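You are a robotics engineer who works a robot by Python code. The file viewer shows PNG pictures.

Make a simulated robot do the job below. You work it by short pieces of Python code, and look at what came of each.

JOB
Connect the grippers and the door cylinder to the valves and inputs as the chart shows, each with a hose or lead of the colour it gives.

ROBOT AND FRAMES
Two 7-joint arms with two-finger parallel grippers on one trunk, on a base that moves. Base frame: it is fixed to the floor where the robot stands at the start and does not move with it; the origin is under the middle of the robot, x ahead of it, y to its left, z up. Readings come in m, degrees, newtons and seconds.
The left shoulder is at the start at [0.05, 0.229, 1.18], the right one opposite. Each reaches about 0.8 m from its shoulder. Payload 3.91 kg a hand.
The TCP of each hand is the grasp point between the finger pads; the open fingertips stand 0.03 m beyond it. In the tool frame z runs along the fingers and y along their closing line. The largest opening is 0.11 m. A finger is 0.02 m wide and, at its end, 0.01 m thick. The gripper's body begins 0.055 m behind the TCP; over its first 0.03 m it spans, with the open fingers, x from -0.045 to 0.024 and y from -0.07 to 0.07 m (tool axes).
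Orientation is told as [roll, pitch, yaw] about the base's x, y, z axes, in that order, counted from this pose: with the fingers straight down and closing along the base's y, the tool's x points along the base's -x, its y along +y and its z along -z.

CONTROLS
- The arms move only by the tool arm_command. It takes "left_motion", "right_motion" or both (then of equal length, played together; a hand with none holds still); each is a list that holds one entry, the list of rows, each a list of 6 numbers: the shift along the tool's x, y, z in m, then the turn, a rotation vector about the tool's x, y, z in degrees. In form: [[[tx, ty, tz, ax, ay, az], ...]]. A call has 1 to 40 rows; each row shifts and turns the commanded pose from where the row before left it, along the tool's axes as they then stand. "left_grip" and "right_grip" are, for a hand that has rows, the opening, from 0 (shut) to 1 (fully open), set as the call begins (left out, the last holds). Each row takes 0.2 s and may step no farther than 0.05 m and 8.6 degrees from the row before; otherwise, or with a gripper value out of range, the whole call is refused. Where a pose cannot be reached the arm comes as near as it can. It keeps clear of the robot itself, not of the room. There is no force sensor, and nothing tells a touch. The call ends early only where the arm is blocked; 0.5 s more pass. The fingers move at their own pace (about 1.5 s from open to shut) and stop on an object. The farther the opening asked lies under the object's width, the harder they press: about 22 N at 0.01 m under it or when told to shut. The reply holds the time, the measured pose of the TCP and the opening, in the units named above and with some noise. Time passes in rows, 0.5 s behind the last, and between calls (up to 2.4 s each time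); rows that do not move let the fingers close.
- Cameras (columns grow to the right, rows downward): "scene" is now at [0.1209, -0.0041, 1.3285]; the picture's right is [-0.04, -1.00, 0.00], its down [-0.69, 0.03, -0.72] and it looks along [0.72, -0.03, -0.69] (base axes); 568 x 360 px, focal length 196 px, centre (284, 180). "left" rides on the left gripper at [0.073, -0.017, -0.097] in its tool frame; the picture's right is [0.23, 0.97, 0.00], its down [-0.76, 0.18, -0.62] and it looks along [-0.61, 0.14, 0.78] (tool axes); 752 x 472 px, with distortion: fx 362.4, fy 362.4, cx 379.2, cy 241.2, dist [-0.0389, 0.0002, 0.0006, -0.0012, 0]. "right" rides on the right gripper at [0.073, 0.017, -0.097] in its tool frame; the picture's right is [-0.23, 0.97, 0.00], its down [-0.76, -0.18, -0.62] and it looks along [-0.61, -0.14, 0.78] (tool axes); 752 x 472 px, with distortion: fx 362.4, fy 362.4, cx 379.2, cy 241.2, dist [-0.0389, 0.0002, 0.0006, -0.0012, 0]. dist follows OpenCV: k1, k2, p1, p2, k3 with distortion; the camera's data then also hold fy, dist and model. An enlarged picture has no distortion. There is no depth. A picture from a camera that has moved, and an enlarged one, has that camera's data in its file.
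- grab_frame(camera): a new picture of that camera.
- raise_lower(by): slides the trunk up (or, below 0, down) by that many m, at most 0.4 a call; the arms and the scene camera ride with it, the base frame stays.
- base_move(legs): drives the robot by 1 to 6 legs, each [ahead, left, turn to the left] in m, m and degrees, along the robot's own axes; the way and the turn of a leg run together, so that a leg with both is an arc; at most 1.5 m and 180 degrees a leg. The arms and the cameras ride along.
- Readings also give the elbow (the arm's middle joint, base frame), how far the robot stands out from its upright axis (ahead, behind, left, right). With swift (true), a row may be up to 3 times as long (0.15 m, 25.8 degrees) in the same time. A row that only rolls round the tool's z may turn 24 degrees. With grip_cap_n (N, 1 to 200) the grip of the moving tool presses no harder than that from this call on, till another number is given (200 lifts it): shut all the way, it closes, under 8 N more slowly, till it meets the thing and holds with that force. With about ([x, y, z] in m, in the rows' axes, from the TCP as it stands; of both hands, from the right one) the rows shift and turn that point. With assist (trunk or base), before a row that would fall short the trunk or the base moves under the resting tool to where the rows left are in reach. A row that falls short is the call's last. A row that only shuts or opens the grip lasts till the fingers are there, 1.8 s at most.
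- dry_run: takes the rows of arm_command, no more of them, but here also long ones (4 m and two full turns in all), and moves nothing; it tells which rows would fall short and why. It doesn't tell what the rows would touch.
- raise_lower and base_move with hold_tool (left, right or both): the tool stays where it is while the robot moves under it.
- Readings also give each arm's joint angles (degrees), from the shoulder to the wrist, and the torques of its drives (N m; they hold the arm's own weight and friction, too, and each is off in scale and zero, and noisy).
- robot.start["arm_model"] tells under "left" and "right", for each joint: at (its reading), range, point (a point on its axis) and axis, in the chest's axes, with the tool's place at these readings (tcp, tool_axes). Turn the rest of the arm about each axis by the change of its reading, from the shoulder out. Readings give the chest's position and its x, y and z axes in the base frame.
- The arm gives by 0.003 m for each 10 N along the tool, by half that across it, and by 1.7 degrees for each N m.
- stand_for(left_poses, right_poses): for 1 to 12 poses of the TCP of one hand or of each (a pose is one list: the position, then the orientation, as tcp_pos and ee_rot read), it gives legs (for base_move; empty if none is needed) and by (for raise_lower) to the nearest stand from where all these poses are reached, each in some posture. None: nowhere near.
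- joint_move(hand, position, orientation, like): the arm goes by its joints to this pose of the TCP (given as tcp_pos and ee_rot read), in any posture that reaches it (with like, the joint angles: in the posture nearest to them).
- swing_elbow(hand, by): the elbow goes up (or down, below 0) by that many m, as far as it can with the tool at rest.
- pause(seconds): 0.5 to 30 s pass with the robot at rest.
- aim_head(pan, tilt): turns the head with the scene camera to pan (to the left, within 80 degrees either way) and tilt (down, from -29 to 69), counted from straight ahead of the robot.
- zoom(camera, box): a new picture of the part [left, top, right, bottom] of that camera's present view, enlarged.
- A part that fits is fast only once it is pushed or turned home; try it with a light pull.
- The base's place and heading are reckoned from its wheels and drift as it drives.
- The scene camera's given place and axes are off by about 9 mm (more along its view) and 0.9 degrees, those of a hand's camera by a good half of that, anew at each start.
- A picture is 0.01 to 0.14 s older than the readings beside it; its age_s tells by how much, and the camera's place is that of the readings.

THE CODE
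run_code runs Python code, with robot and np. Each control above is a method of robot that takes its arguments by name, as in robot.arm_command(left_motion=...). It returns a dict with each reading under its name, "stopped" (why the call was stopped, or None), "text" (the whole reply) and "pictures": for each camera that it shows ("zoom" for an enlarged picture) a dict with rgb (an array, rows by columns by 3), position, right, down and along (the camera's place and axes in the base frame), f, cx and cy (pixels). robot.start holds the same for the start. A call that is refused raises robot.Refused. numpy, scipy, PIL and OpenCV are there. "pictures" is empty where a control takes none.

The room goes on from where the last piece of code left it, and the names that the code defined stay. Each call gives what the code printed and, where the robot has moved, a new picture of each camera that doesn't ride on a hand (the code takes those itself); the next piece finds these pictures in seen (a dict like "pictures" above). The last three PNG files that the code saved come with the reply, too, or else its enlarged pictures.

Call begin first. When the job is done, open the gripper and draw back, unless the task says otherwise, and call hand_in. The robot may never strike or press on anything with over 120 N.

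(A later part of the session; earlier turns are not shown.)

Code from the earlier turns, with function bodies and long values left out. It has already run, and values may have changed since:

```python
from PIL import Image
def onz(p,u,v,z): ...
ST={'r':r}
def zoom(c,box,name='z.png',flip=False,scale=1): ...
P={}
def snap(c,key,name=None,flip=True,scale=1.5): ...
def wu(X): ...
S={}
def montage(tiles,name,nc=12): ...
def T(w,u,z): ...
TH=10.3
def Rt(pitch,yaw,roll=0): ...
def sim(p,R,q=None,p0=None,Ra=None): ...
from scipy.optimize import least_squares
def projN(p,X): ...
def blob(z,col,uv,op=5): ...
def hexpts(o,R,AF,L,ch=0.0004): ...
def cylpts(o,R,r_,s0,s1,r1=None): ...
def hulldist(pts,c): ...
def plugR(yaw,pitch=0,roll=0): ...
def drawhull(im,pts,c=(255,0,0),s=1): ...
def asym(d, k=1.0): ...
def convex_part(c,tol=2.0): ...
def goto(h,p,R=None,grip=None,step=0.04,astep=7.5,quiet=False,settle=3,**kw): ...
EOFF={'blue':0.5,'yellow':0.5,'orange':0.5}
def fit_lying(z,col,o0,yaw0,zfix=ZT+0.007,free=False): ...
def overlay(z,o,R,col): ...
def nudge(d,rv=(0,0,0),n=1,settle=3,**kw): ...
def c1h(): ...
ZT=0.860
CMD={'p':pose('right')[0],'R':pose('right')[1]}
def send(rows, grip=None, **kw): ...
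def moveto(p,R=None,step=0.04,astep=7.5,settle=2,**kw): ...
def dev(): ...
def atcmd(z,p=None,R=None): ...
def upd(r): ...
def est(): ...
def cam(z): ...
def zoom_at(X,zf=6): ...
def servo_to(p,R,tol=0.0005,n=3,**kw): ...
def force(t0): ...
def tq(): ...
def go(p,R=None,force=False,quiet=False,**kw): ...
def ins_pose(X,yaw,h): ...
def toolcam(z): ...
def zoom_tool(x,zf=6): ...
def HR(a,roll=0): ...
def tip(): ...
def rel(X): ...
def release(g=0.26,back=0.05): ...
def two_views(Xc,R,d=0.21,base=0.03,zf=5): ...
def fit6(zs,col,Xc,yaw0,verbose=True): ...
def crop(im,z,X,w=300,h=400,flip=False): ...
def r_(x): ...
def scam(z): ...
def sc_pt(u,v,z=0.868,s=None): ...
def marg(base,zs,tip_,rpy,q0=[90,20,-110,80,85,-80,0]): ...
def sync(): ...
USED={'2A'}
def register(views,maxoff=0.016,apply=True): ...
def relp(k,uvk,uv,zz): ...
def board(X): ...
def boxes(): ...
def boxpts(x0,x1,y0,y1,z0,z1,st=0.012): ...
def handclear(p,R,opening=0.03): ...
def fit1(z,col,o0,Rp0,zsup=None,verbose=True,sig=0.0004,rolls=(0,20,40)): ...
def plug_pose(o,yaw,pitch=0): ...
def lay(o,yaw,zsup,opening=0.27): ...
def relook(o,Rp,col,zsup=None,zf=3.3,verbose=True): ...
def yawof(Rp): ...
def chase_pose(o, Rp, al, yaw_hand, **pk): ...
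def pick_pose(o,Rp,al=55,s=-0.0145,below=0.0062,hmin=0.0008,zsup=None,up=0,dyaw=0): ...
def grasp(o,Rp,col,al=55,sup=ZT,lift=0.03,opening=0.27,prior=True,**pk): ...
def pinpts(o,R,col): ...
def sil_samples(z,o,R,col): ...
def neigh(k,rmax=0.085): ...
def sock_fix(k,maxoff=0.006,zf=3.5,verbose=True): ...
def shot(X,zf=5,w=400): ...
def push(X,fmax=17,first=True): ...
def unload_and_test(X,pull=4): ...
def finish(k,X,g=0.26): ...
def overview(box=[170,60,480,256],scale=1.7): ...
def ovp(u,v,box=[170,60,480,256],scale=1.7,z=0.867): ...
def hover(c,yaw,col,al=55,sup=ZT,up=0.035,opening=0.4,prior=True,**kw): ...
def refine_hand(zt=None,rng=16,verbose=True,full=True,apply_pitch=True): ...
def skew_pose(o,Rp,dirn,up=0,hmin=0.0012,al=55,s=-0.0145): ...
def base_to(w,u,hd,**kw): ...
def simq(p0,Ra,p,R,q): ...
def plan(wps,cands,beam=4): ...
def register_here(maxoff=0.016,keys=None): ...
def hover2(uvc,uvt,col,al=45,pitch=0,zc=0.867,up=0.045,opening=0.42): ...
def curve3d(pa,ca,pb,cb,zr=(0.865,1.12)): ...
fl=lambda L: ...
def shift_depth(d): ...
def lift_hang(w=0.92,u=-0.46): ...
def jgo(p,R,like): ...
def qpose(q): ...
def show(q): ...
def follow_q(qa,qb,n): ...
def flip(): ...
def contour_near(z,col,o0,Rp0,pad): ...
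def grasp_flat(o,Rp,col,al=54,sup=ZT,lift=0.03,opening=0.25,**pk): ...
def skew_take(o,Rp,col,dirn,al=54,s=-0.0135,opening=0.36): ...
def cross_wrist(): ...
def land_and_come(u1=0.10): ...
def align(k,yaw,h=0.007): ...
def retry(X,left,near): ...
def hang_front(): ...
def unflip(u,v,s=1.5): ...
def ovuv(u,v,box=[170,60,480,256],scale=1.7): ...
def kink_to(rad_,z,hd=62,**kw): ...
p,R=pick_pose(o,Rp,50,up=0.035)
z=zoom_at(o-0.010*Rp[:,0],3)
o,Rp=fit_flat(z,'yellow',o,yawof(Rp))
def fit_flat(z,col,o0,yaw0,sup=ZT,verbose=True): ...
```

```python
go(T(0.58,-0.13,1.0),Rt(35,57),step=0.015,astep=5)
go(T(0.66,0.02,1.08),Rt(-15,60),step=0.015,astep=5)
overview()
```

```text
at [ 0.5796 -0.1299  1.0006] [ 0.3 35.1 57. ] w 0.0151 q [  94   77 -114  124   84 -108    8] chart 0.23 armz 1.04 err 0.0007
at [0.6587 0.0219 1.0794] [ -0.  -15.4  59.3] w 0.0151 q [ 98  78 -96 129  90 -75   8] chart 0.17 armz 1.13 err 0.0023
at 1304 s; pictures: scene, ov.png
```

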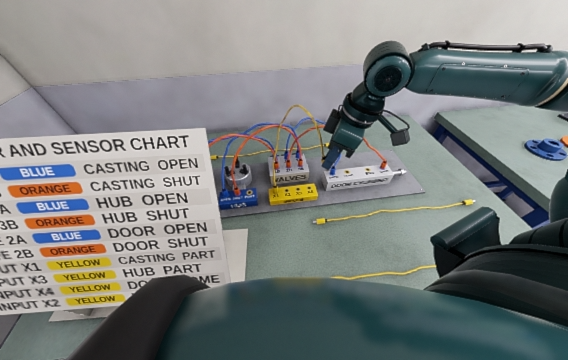

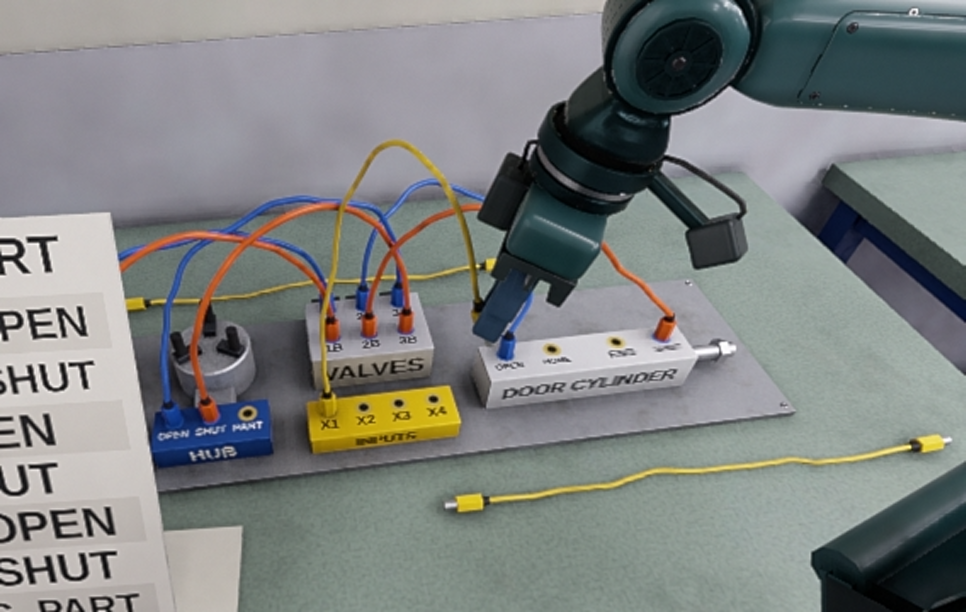

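```python
go(T(0.675,0.12,1.06),Rt(-30,75),step=0.012,astep=4)
go(T(0.69,0.20,1.035),Rt(-37,85),step=0.012,astep=4)
overview([130,40,440,236])
snap('right','v4',scale=1)
```

```text
at [0.6786 0.1207 1.0586] [  0.2 -30.2  74.5] w 0.0151 q [ 92  66 -98 123  88 -54  -1] chart 0.10 armz 1.10 err 0.0039
at [0.6927 0.1988 1.0362] [  0.3 -37.2  84.3] w 0.0151 q [ 86  53 -98 113  91 -44 -11] chart 0.05 armz 1.07 err 0.0032
at 1310 s; pictures: scene, ov.png, v4.png
```

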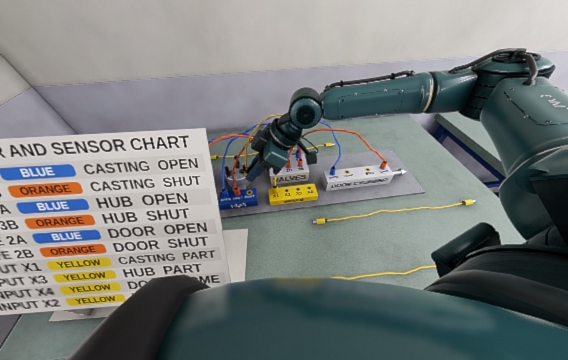

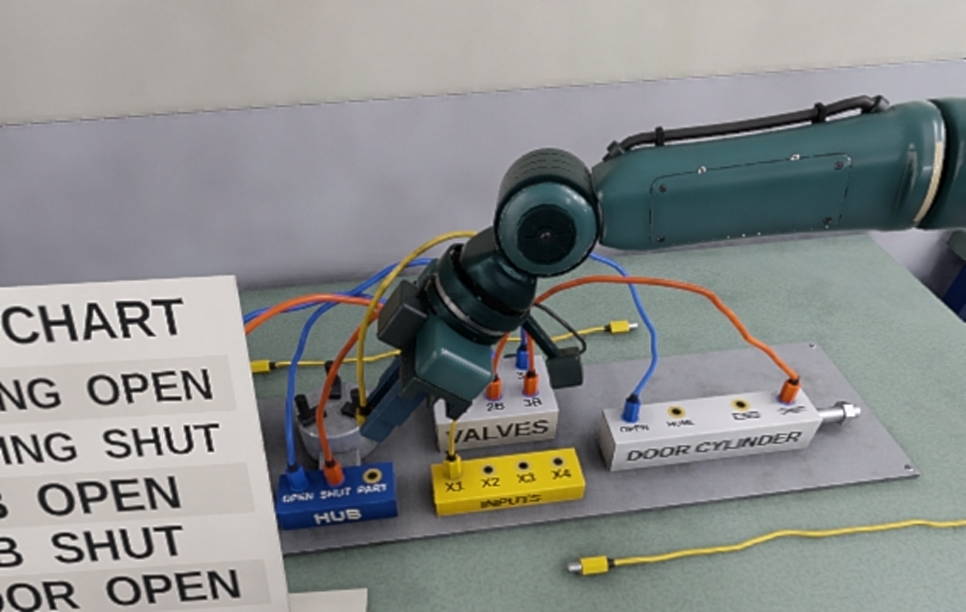

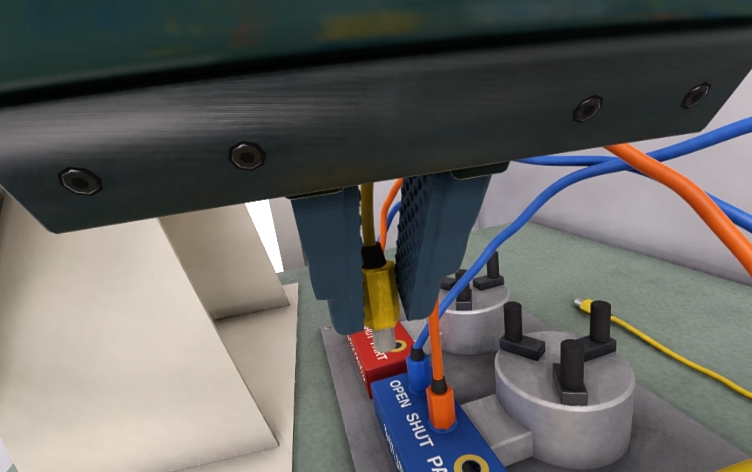

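```python
print(sim(T(0.705,0.31,1.0),Rt(-37,82)))
for yw in (60,65,70,75,80):
    p,R=ins_pose(S['cP'],yw,-0.012);print(yw,handclear(p,R,0.022),sim(p,R))
```

```text
{'q': array([ 80.,  32., -95.,  98.,  79., -44.,   2.]), 'err': np.float64(0.0), 'margin': 35, 'chart': np.float64(0.025), 'armz': np.float64(1.036)}
60 {'body': [(18, 'chucks'), (28, 'hS'), (29, 'hO')], 'fingers': [(2, 'hubcast'), (4, 'hO'), (13, 'chucks')]} {'q': array([ 70.,  22., -94.,  89.,  51., -47.,  35.]), 'err': np.float64(0.0), 'margin': 34, 'chart': np.float64(0.016), 'armz': np.float64(0.966)}
65 {'body': [(16, 'chucks'), (28, 'hS'), (29, 'hO')], 'fingers': [(2, 'hubcast'), (7, 'hO'), (13, 'chucks')]} {'q': array([ 70.,  23., -94.,  87.,  56., -44.,  26.]), 'err': np.float64(0.0), 'margin': 34, 'chart': np.float64(0.026), 'armz': np.float64(0.966)}
70 {'body': [(16, 'chucks'), (28, 'hO'), (29, 'hS')], 'fingers': [(2, 'hubcast'), (8, 'hO'), (11, 'chucks')]} {'q': array([ 71.,  23., -94.,  86.,  63., -42.,  17.]), 'err': np.float64(0.0), 'margin': 35, 'chart': np.float64(0.032), 'armz': np.float64(0.966)}
75 {'body': [(16, 'chucks'), (28, 'hO'), (30, 'hS')], 'fingers': [(2, 'hubcast'), (8, 'hO'), (10, 'chucks')]} {'q': array([ 71.,  23., -94.,  84.,  70., -41.,   6.]), 'err': np.float64(0.0), 'margin': 35, 'chart': np.float64(0.033), 'armz': np.float64(0.966)}
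80 {'body': [(16, 'chucks'), (28, 'hO'), (31, 'hS')], 'fingers': [(2, 'hubcast'), (8, 'chucks'), (9, 'hO')]} {'q': array([ 71.,  23., -93.,  82.,  77., -40.,  -5.]), 'err': np.float64(0.0), 'margin': 36, 'chart': np.float64(0.033), 'armz': np.float64(0.966)}
at 1310 s; pictures: none, as the robot has not moved
```

```python
print(sim(T(0.718,0.31,1.0),Rt(-37,80)))
go(T(0.718,0.31,1.0),Rt(-37,80),step=0.01,astep=4)
p,R=ins_pose(S['cP'],76,0.035);go(p,R,step=0.008)
snap('right','v4')
```

```text
{'q': array([ 79.,  32., -93.,  96.,  78., -45.,   2.]), 'err': np.float64(0.0), 'margin': 34, 'chart': np.float64(0.032), 'armz': np.float64(1.036)}
at [0.7225 0.3099 0.9999] [  0.4 -37.2  79.3] w 0.0151 q [  84   31 -100   95   82  -40    2] chart 0.04 armz 1.04 err 0.0045
at [0.7374 0.3419 0.9763] [  0.3 -36.7  75.3] w 0.0151 q [  82   24 -101   86   79  -39    7] chart 0.05 armz 1.01 err 0.0046
at 1314 s; pictures: scene, v4.png
```

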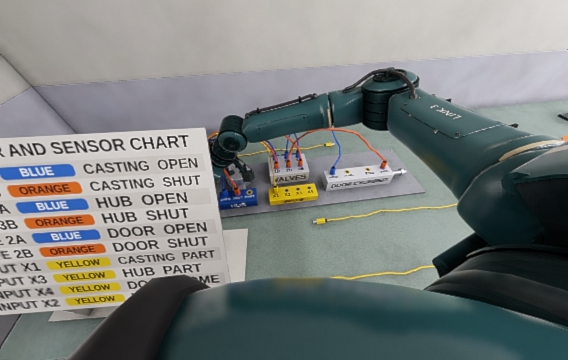

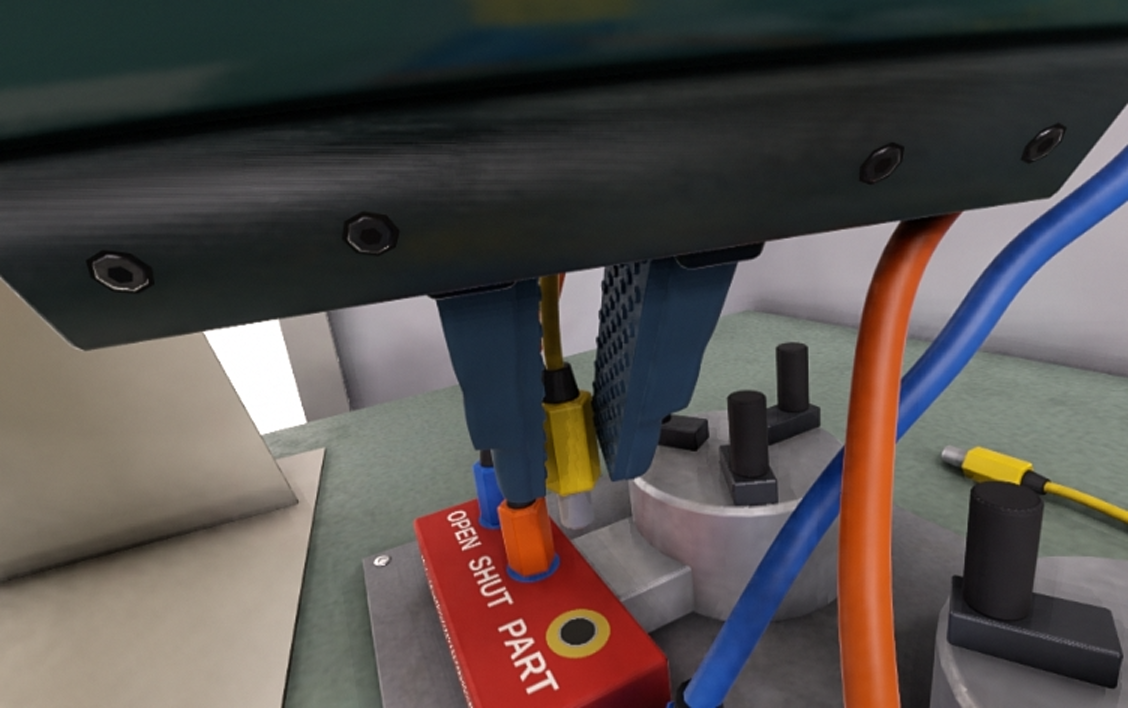

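```python
X=align('cP',76,h=0.009);ok=push(X);print(ok)
```

```text
{'body': [(16, 'chucks'), (28, 'hO'), (30, 'hS')], 'fingers': [(2, 'hubcast'), (9, 'chucks'), (9, 'hO')]}
seen ['cP'] shift [-0.6  1.2  0. ] res 0.0 tip-socket [ 0.6 -0.8 16.7]
shift [0.4 2.1 0. ] tip-socket [-0.7 -2.1 10.1]
maybe on the rim [-1.1 -2.6  6.4]
depth/force -0.5/2 0.1/3 0.3/6 F [-1.1 -2.6  6.4] rel [-0.8 -0.6 -0.3] w 0.0151
False
at 1322 s; pictures: scene, m.png
```

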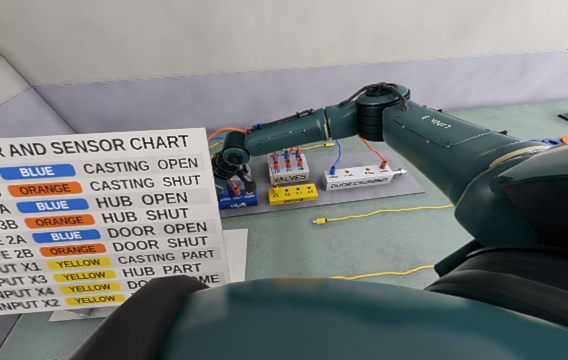

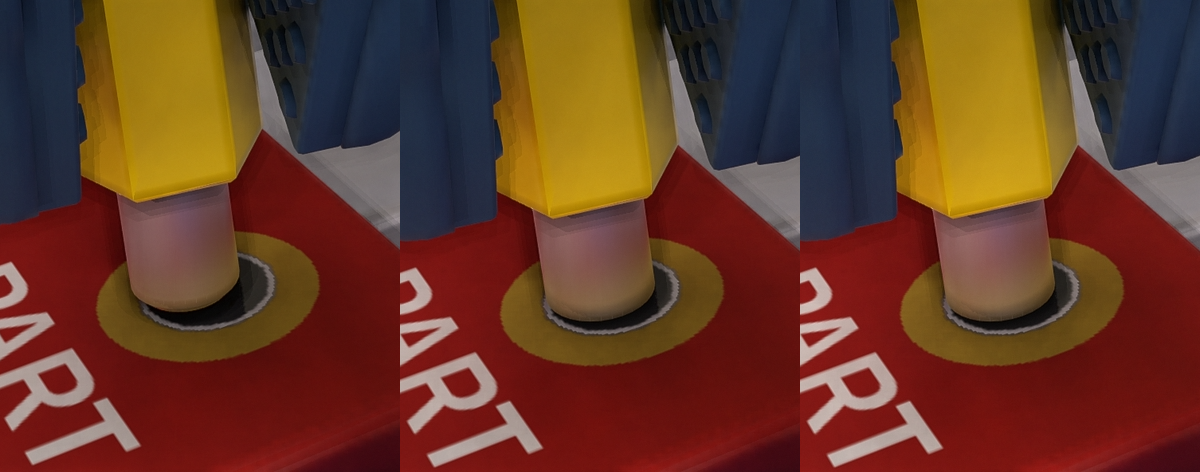

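```python
X=retry(X,-0.0012,0.0005);ok=push(X);print(ok)
```

```text
[-2.2 -0.9  1.1]
maybe on the rim [-2.4 -2.5  6. ]
depth/force -0.9/3 -1.2/4 0.0/6 F [-2.4 -2.5  6. ] rel [-0.3  0.9 -0. ] w 0.0151
False
at 1327 s; pictures: scene, m.png
```

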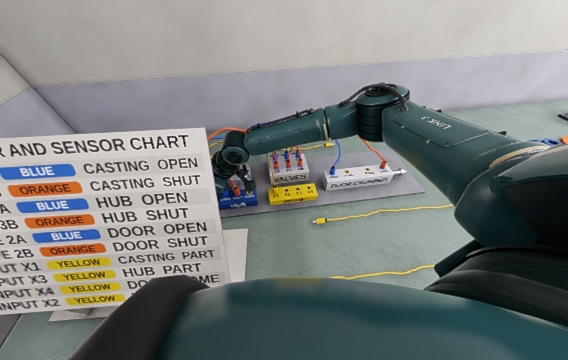

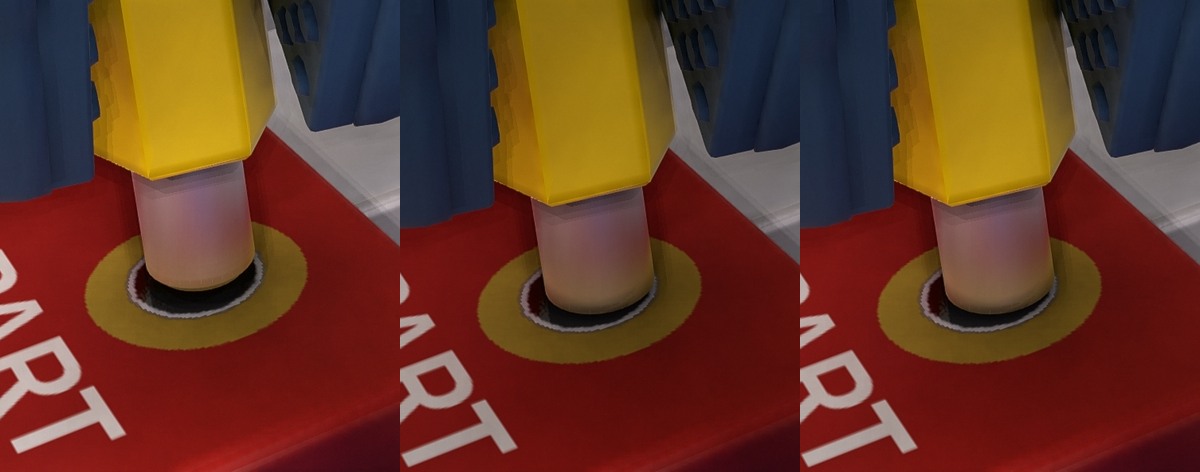

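```python
def hv(left=0,near=0,up=0):
    R=CMD['R'];yl=R[:,1]*[1,1,0];yl/=np.linalg.norm(yl);nr=R[:,0]*[1,1,0];nr/=np.linalg.norm(nr)
    moveto(CMD['p']+left*yl+near*nr+[0,0,up]);print(rel(X),wu(force(ST['t0'])).round(1));return shot(X)
ims=[hv(0,0,0.005),hv(0.0006,0.001,0),hv(0,0,-0.0015)]
montage(ims,'m.png')
```

```text
[0.1 0.7 0.8] [-2.2 -1.1  2.9]
[ 0.2 -0.  -0.2] [0.1 1.5 1.6]
[-1.1  1.2 -0.5] [-0.9  1.8  2.1]
at 1329 s; pictures: scene, m.png
```

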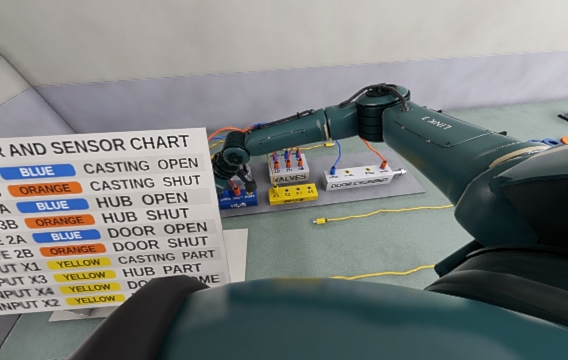

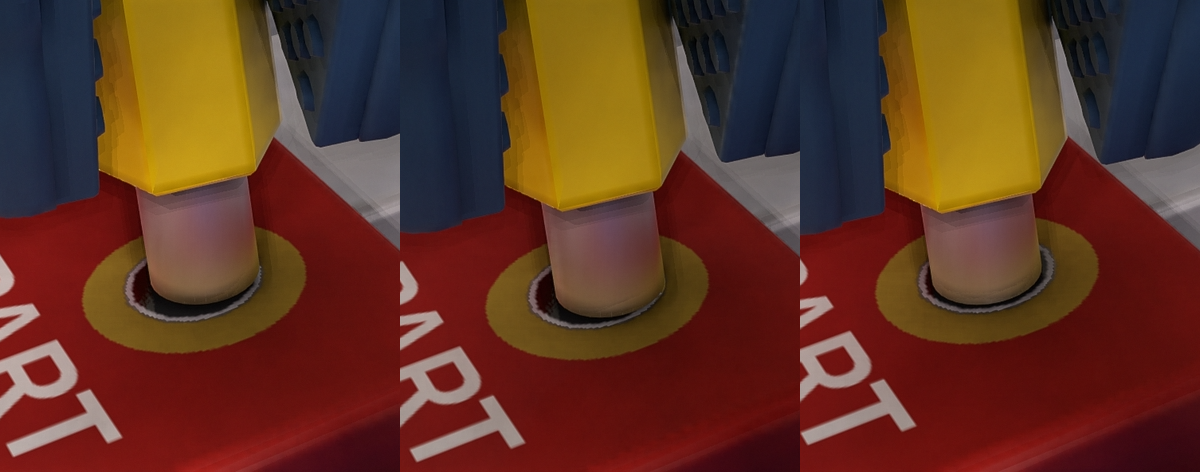

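```python
X=np.r_[tip()[:2],X[2]];ok=push(X,first=False);print(ok)
```

```text
depth/force 1.9/3 4.2/5 5.0/3 5.7/5 5.8/8 6.5/10 8.8/11 9.9/10 10.4/11 10.2/15 12.3/18 F [-2.5 -1.3 18.3] rel [ -0.6  -2.3 -12.3] w 0.0151
True
at 1337 s; pictures: scene, m.png
```

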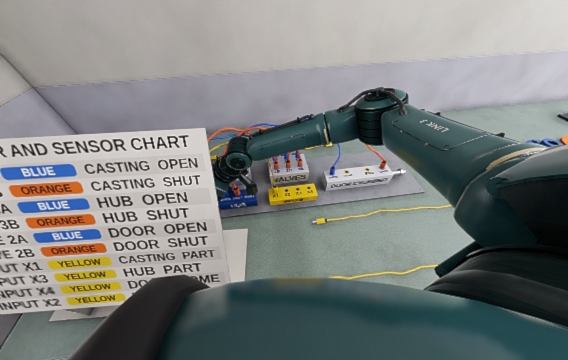

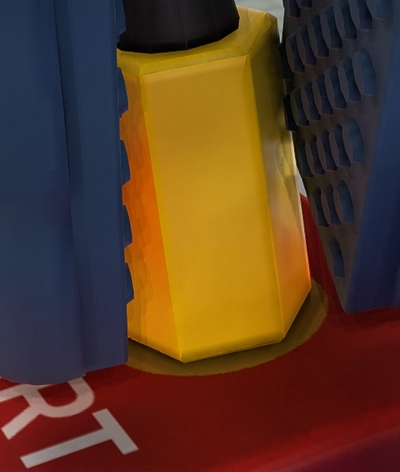

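```python
finish('cP',X,0.24)
snap('right','v4')
```

```text
pull test 11.3/12 11.0/5 11.3/1 11.4/-0 10.9/-5 HELD
at 1345 s; pictures: scene, z.png, v4.png
```

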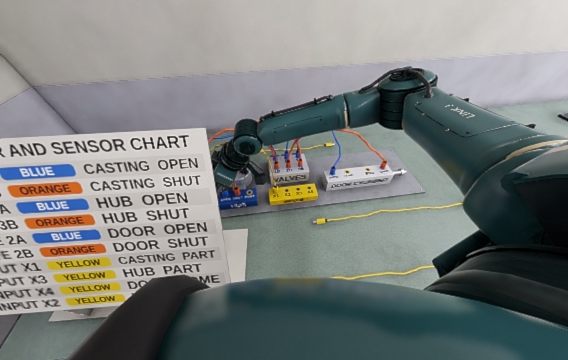

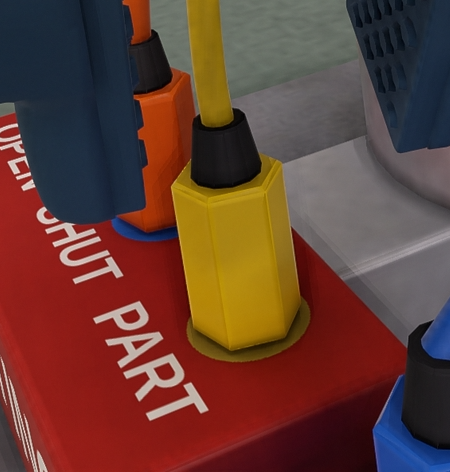

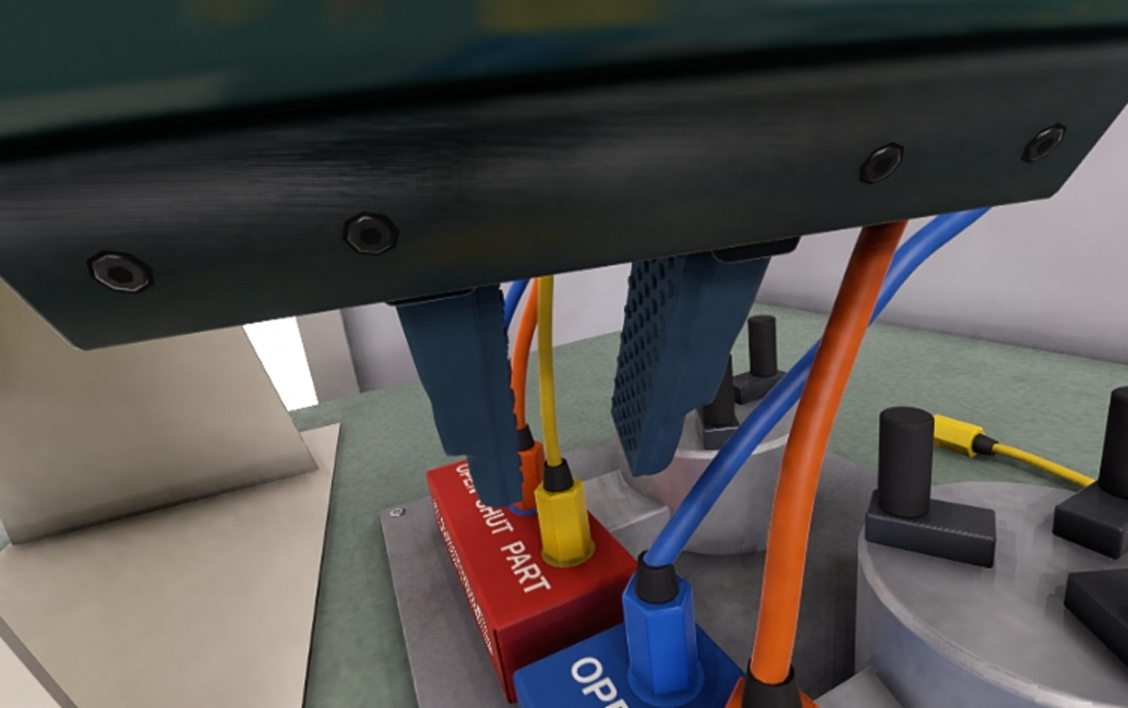

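```python
go(T(0.712,0.28,1.01),Rt(-37,82),step=0.01,astep=4)
go(T(0.685,0.20,1.035),Rt(-37,85),step=0.012,astep=4)
overview([130,40,440,236])
```

```text
at [0.7152 0.28   1.0096] [  0.4 -37.3  81. ] w 0.0258 q [  85   37 -100  100   85  -41   -1] chart 0.04 armz 1.05 err 0.0032
at [0.6868 0.2005 1.0357] [  0.3 -37.2  84.1] w 0.0258 q [ 88  53 -99 114  90 -43  -9] chart 0.04 armz 1.07 err 0.0020
at 1351 s; pictures: scene, ov.png
```

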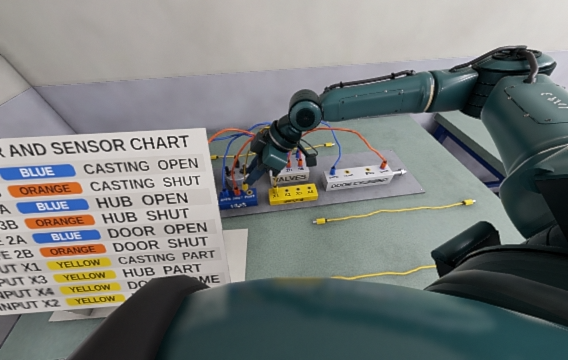

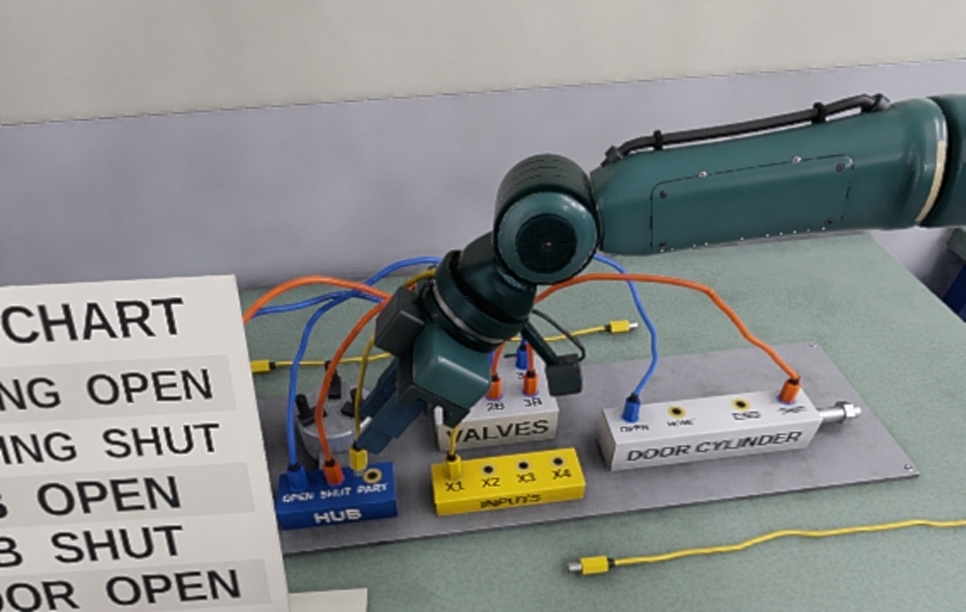

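```python
snap('right','v4')
zoom('scene',[215,95,335,215],'z.png',scale=1.7)
```

```text
at 1351 s; pictures: v4.png, z.png
```

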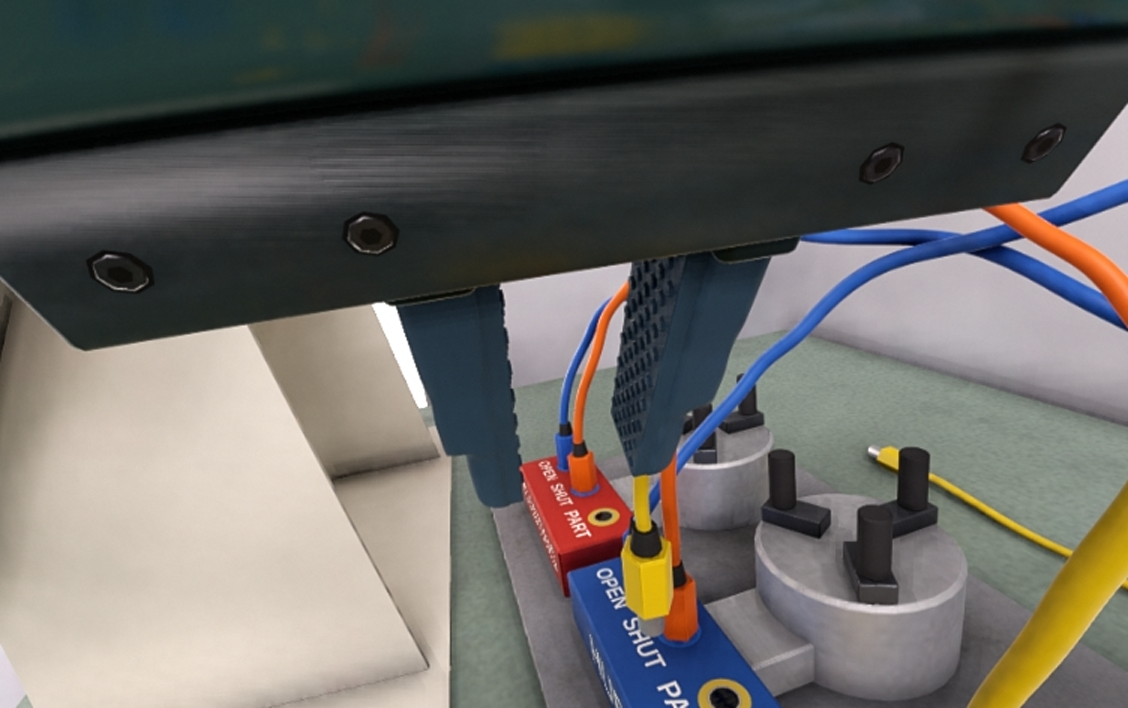

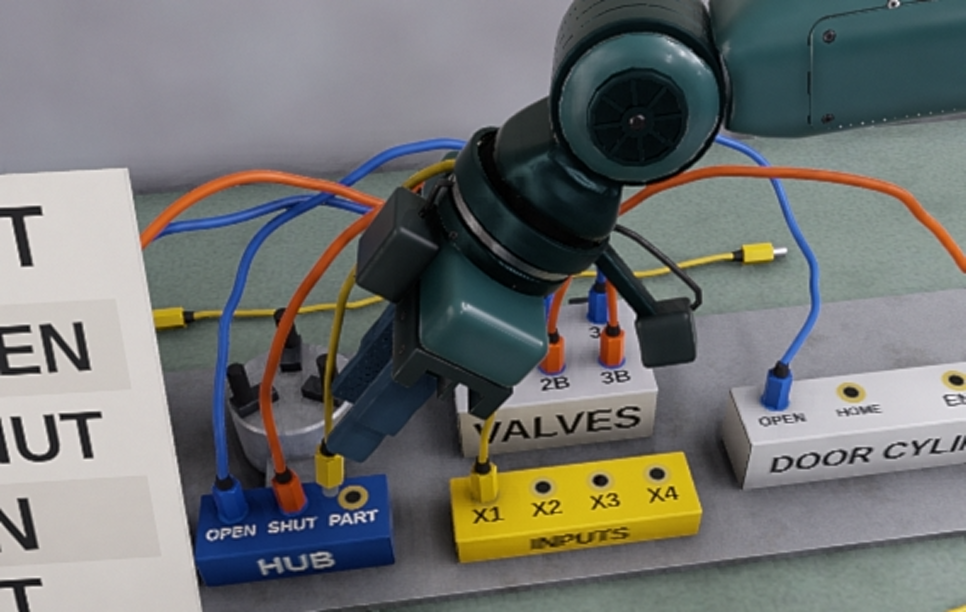

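```python
USED.discard('cP')
zs=zoom('scene',[215,125,305,205],'z.png',scale=1.7)
c4=cam(P['v4']);print(zs['rgb'].shape)
pe,Re=est()
z=zoom_at(onz(c4,*unflip(648,580),0.96),3);o1,R1=fit1(z,'yellow',onz(c4,*unflip(652,612),0.95),plugR(85+TH,89),None)
print('tool',(Re.T@(o1-pe)*1000).round(1),(Re.T@R1[:,0]).round(2))
Image.fromarray(overlay(z,o1,R1,'yellow')[::-1,::-1]).save('m.png')
```

```text
(360, 568, 3)
centre [0.7134 0.238  0.9529] yaw(table) 81.0 pitch(down+) 81.3 roll -0.6 low 0.9400 res 0.26
tool [ 23.9 -23.2 100.6] [ 0.48 -0.01  0.88]
at 1351 s; pictures: z.png, m.png
```

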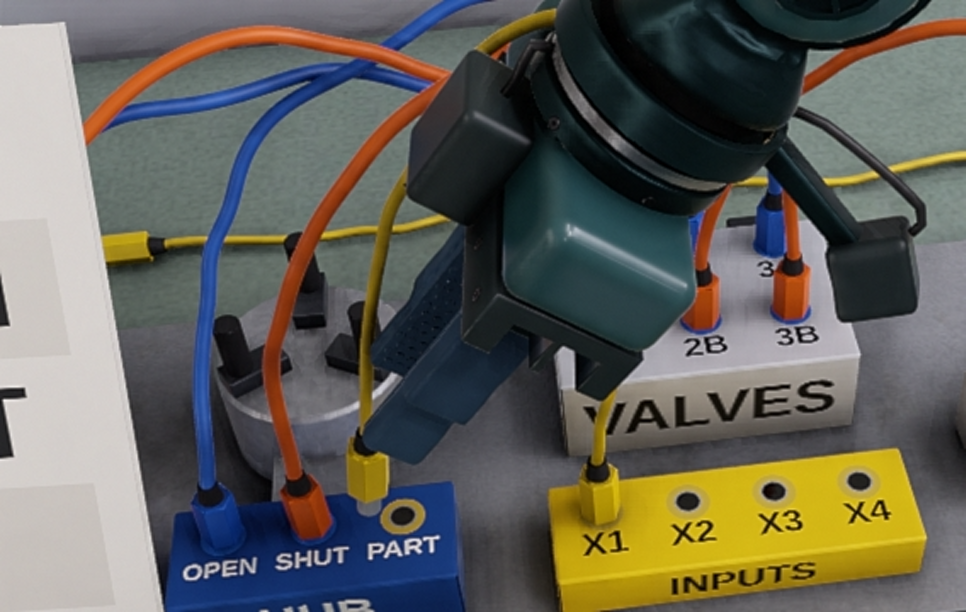

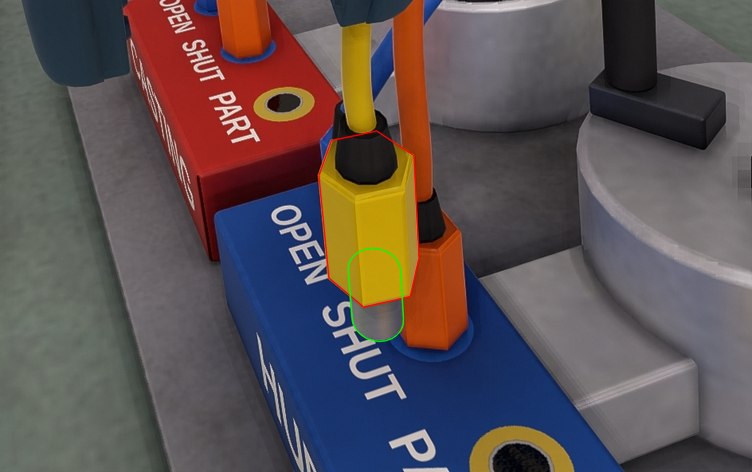

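```python
send([[0]*6],grip=0.75)
t0=tq()
def hang_look(o_guess,R_guess,zf=3):
    z=zoom_at(o_guess-0.01*R_guess[:,0],zf);o1,R1=fit1(z,'yellow',o_guess,R_guess,None);pe,Re=est()
    print('tool',(Re.T@(o1-pe)*1000).round(1),(Re.T@R1[:,0]).round(2));Image.fromarray(overlay(z,o1,R1,'yellow')[::-1,::-1]).save('m.png');return o1,R1
go(T(0.685,0.195,1.06),Rt(-42,85),step=0.005,astep=2);print(wu(force(t0)).round(1))
snap('right','v4');zoom('scene',[205,85,335,205],'z.png',scale=1.7)
```

```text
at [0.6876 0.1945 1.0608] [  0.5 -42.2  84.1] w 0.0828 q [ 87  57 -96 116  94 -42 -13] chart 0.06 armz 1.09 err 0.0028
[-0.4 -0.5  0. ]
at 1354 s; pictures: scene, v4.png, z.png
```

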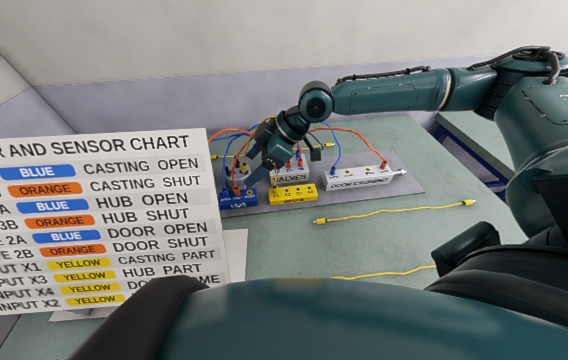

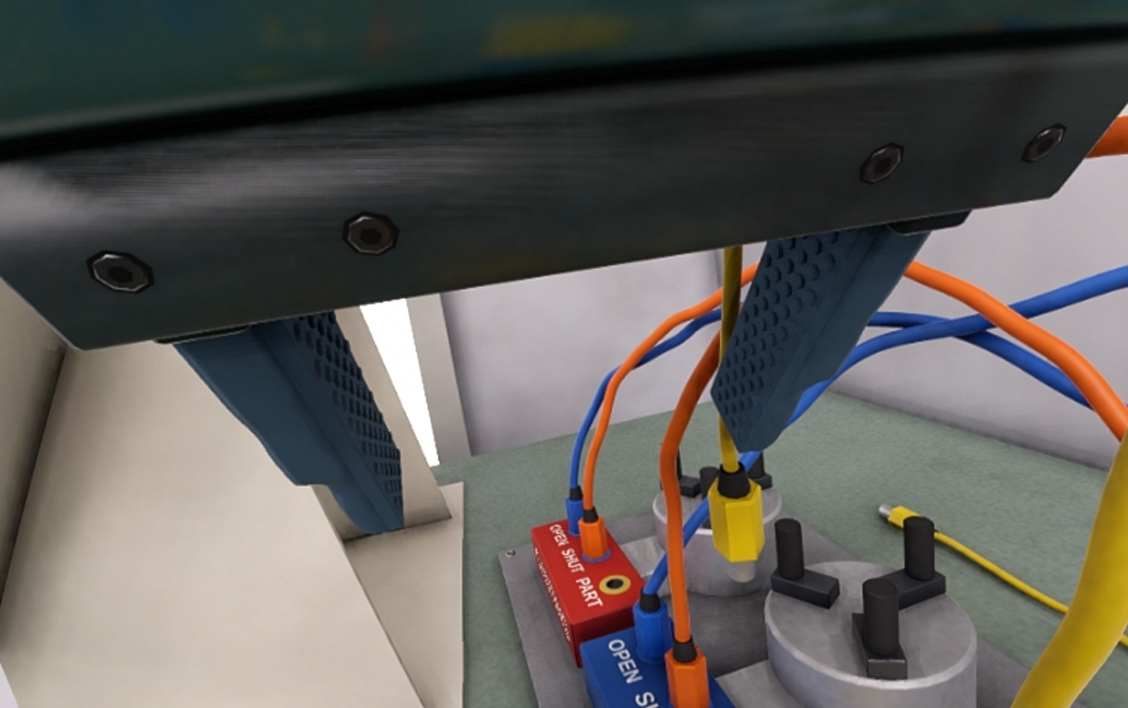

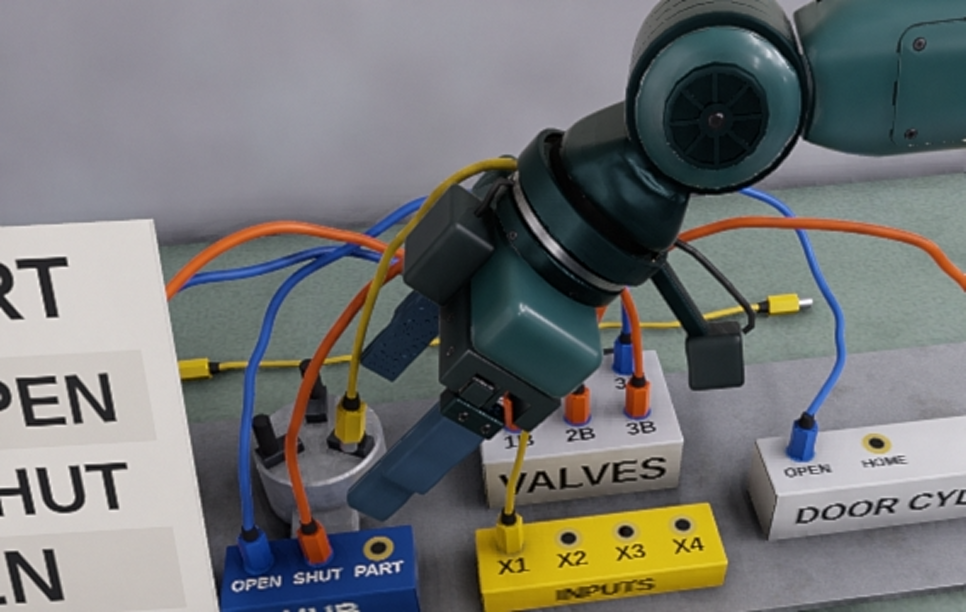

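```python
c4=cam(P['v4'])
o1,R1=hang_look(onz(c4,*unflip(740,555),0.98),plugR(85+TH,85))
```

```text
centre [0.7453 0.2332 0.9956] yaw(table) 62.4 pitch(down+) 77.8 roll -5.0 low 0.9824 res 0.31
tool [ 17.  -55.1  87.9] [ 0.51 -0.09  0.86]
at 1354 s; pictures: m.png
```

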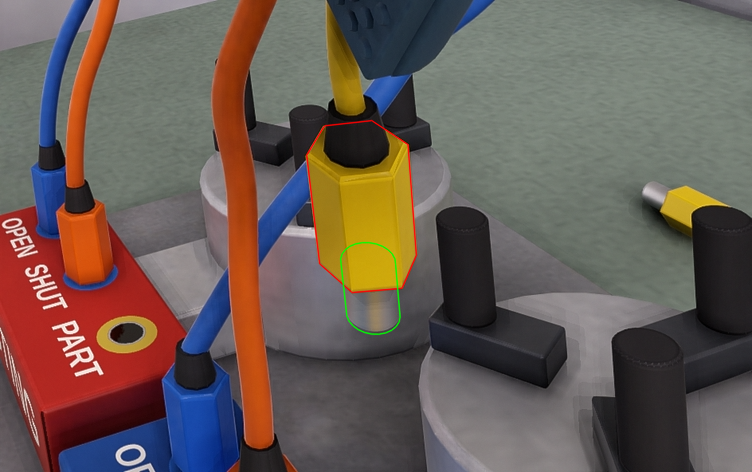

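```python
R=Rt(-44,85,-16);print(wu(R[:,2]).round(2),wu(R[:,1]).round(2),sim(T(0.71,0.19,1.09),R))
send([[0]*6],grip=1.0)
go(T(0.71,0.19,1.09),R,step=0.004,astep=1.5);print(wu(force(t0)).round(1))
upd(robot.pause(seconds=1))
snap('right','v4');zoom('scene',[205,75,335,195],'z.png',scale=1.7)
```

```text
[ 0.33  0.64 -0.69] [-0.94  0.27 -0.2 ] {'q': array([ 89.,  59., -94., 123.,  67., -42.,  11.]), 'err': np.float64(0.0), 'margin': 21, 'chart': np.float64(0.052), 'armz': np.float64(1.103)}
at [0.7136 0.1897 1.0888] [-15.4 -44.6  83.9] w 0.1096 q [ 91  58 -97 122  67 -40  12] chart 0.05 armz 1.11 err 0.0038
[-2.6 -1.8  0.1]
at 1362 s; pictures: scene, v4.png, z.png
```

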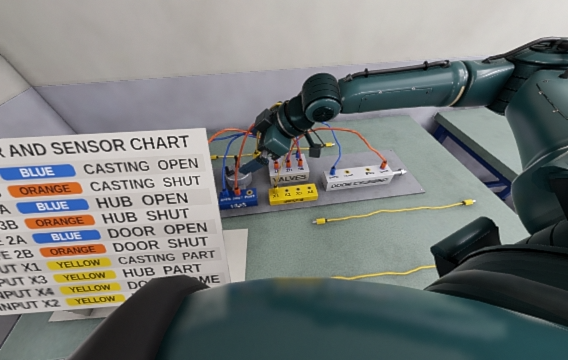

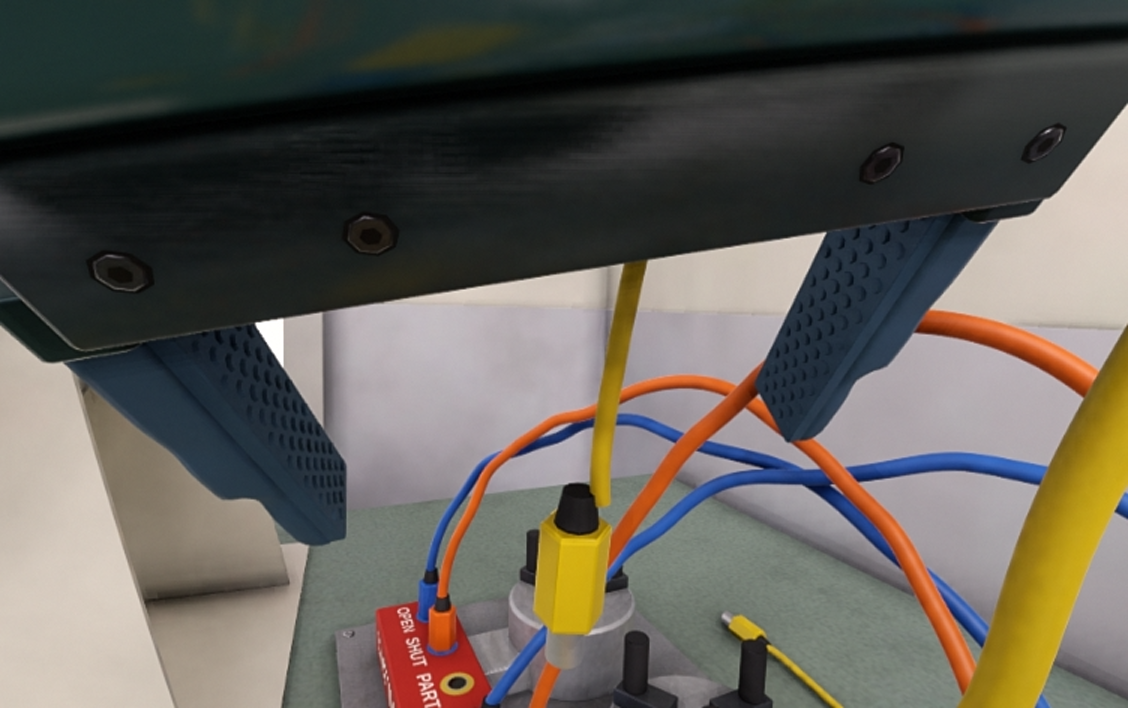

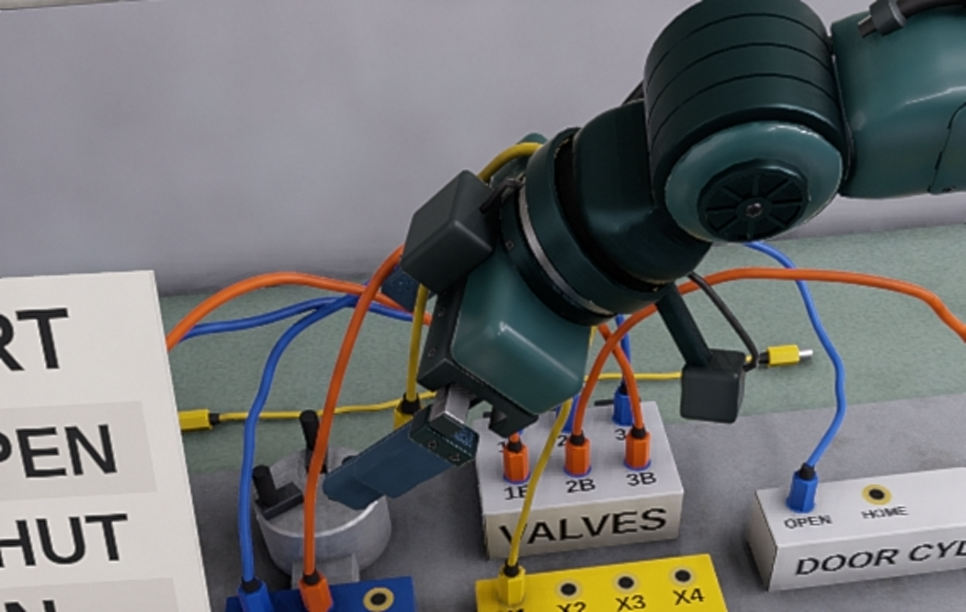

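```python
c4=cam(P['v4'])
o1,R1=hang_look(onz(c4,*unflip(567,625),1.03),plugR(85+TH,89))
snap('right','v5')
```

```text
centre [0.7267 0.1916 1.0419] yaw(table) 62.1 pitch(down+) 81.0 roll -2.7 low 1.0290 res 0.38
tool [37.6 -1.  47.3] [0.59 0.16 0.79]
at 1365 s; pictures: m.png, v5.png
```

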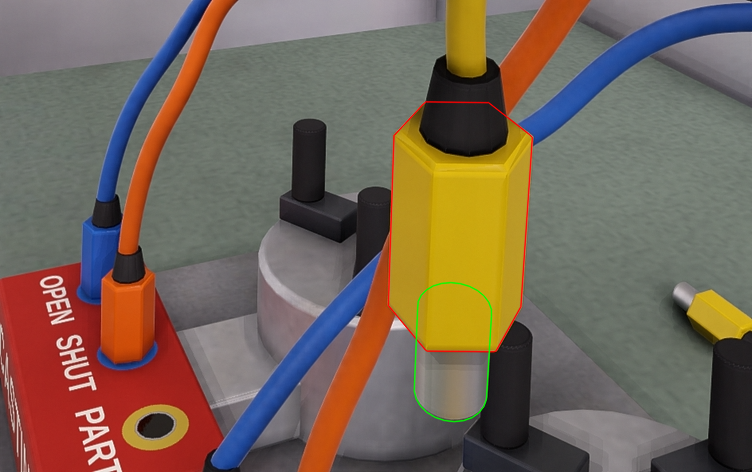

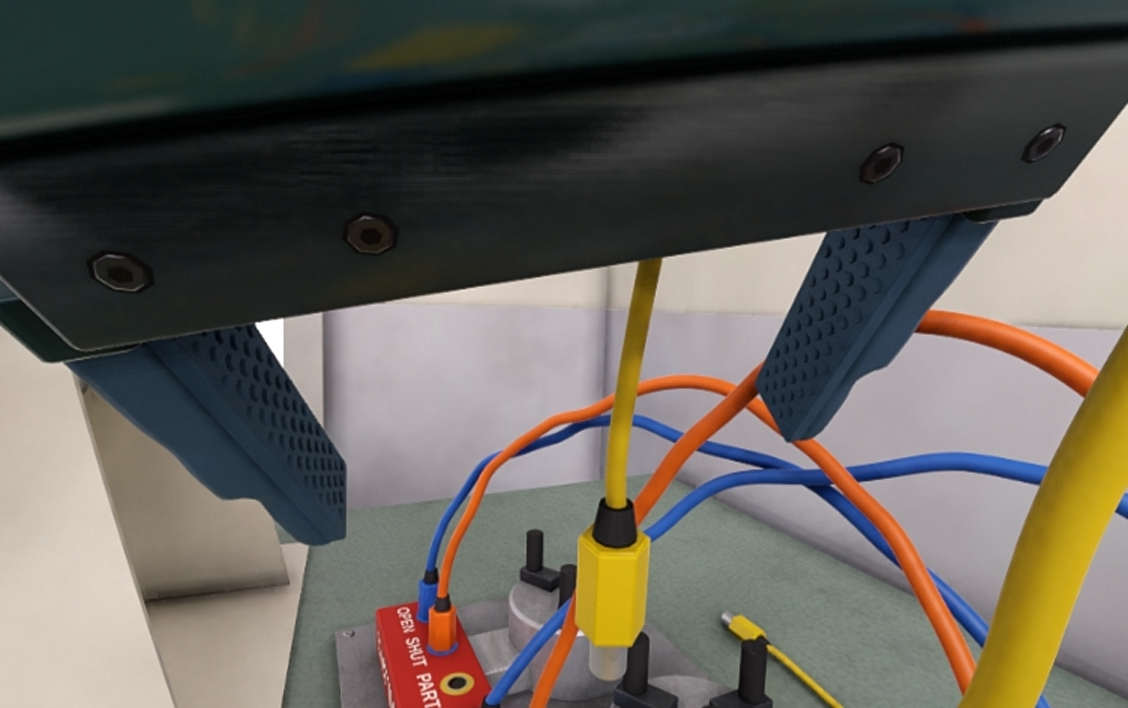

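```python
send([[0]*6]*3,grip=0.55)
go(T(0.69,0.18,1.085),Rt(-34,85,-13),step=0.003,astep=1.2);print(wu(force(t0)).round(1))
upd(robot.pause(seconds=3))
snap('right','v4');zoom('scene',[205,75,335,195],'z.png',scale=1.7)
```

```text
at [0.6931 0.1786 1.0829] [-12.6 -34.4  84.2] w 0.0609 q [ 94  57 -98 123  74 -51   8] chart 0.05 armz 1.12 err 0.0040
[-2.2 -1.   1.5]
at 1373 s; pictures: scene, v4.png, z.png
```

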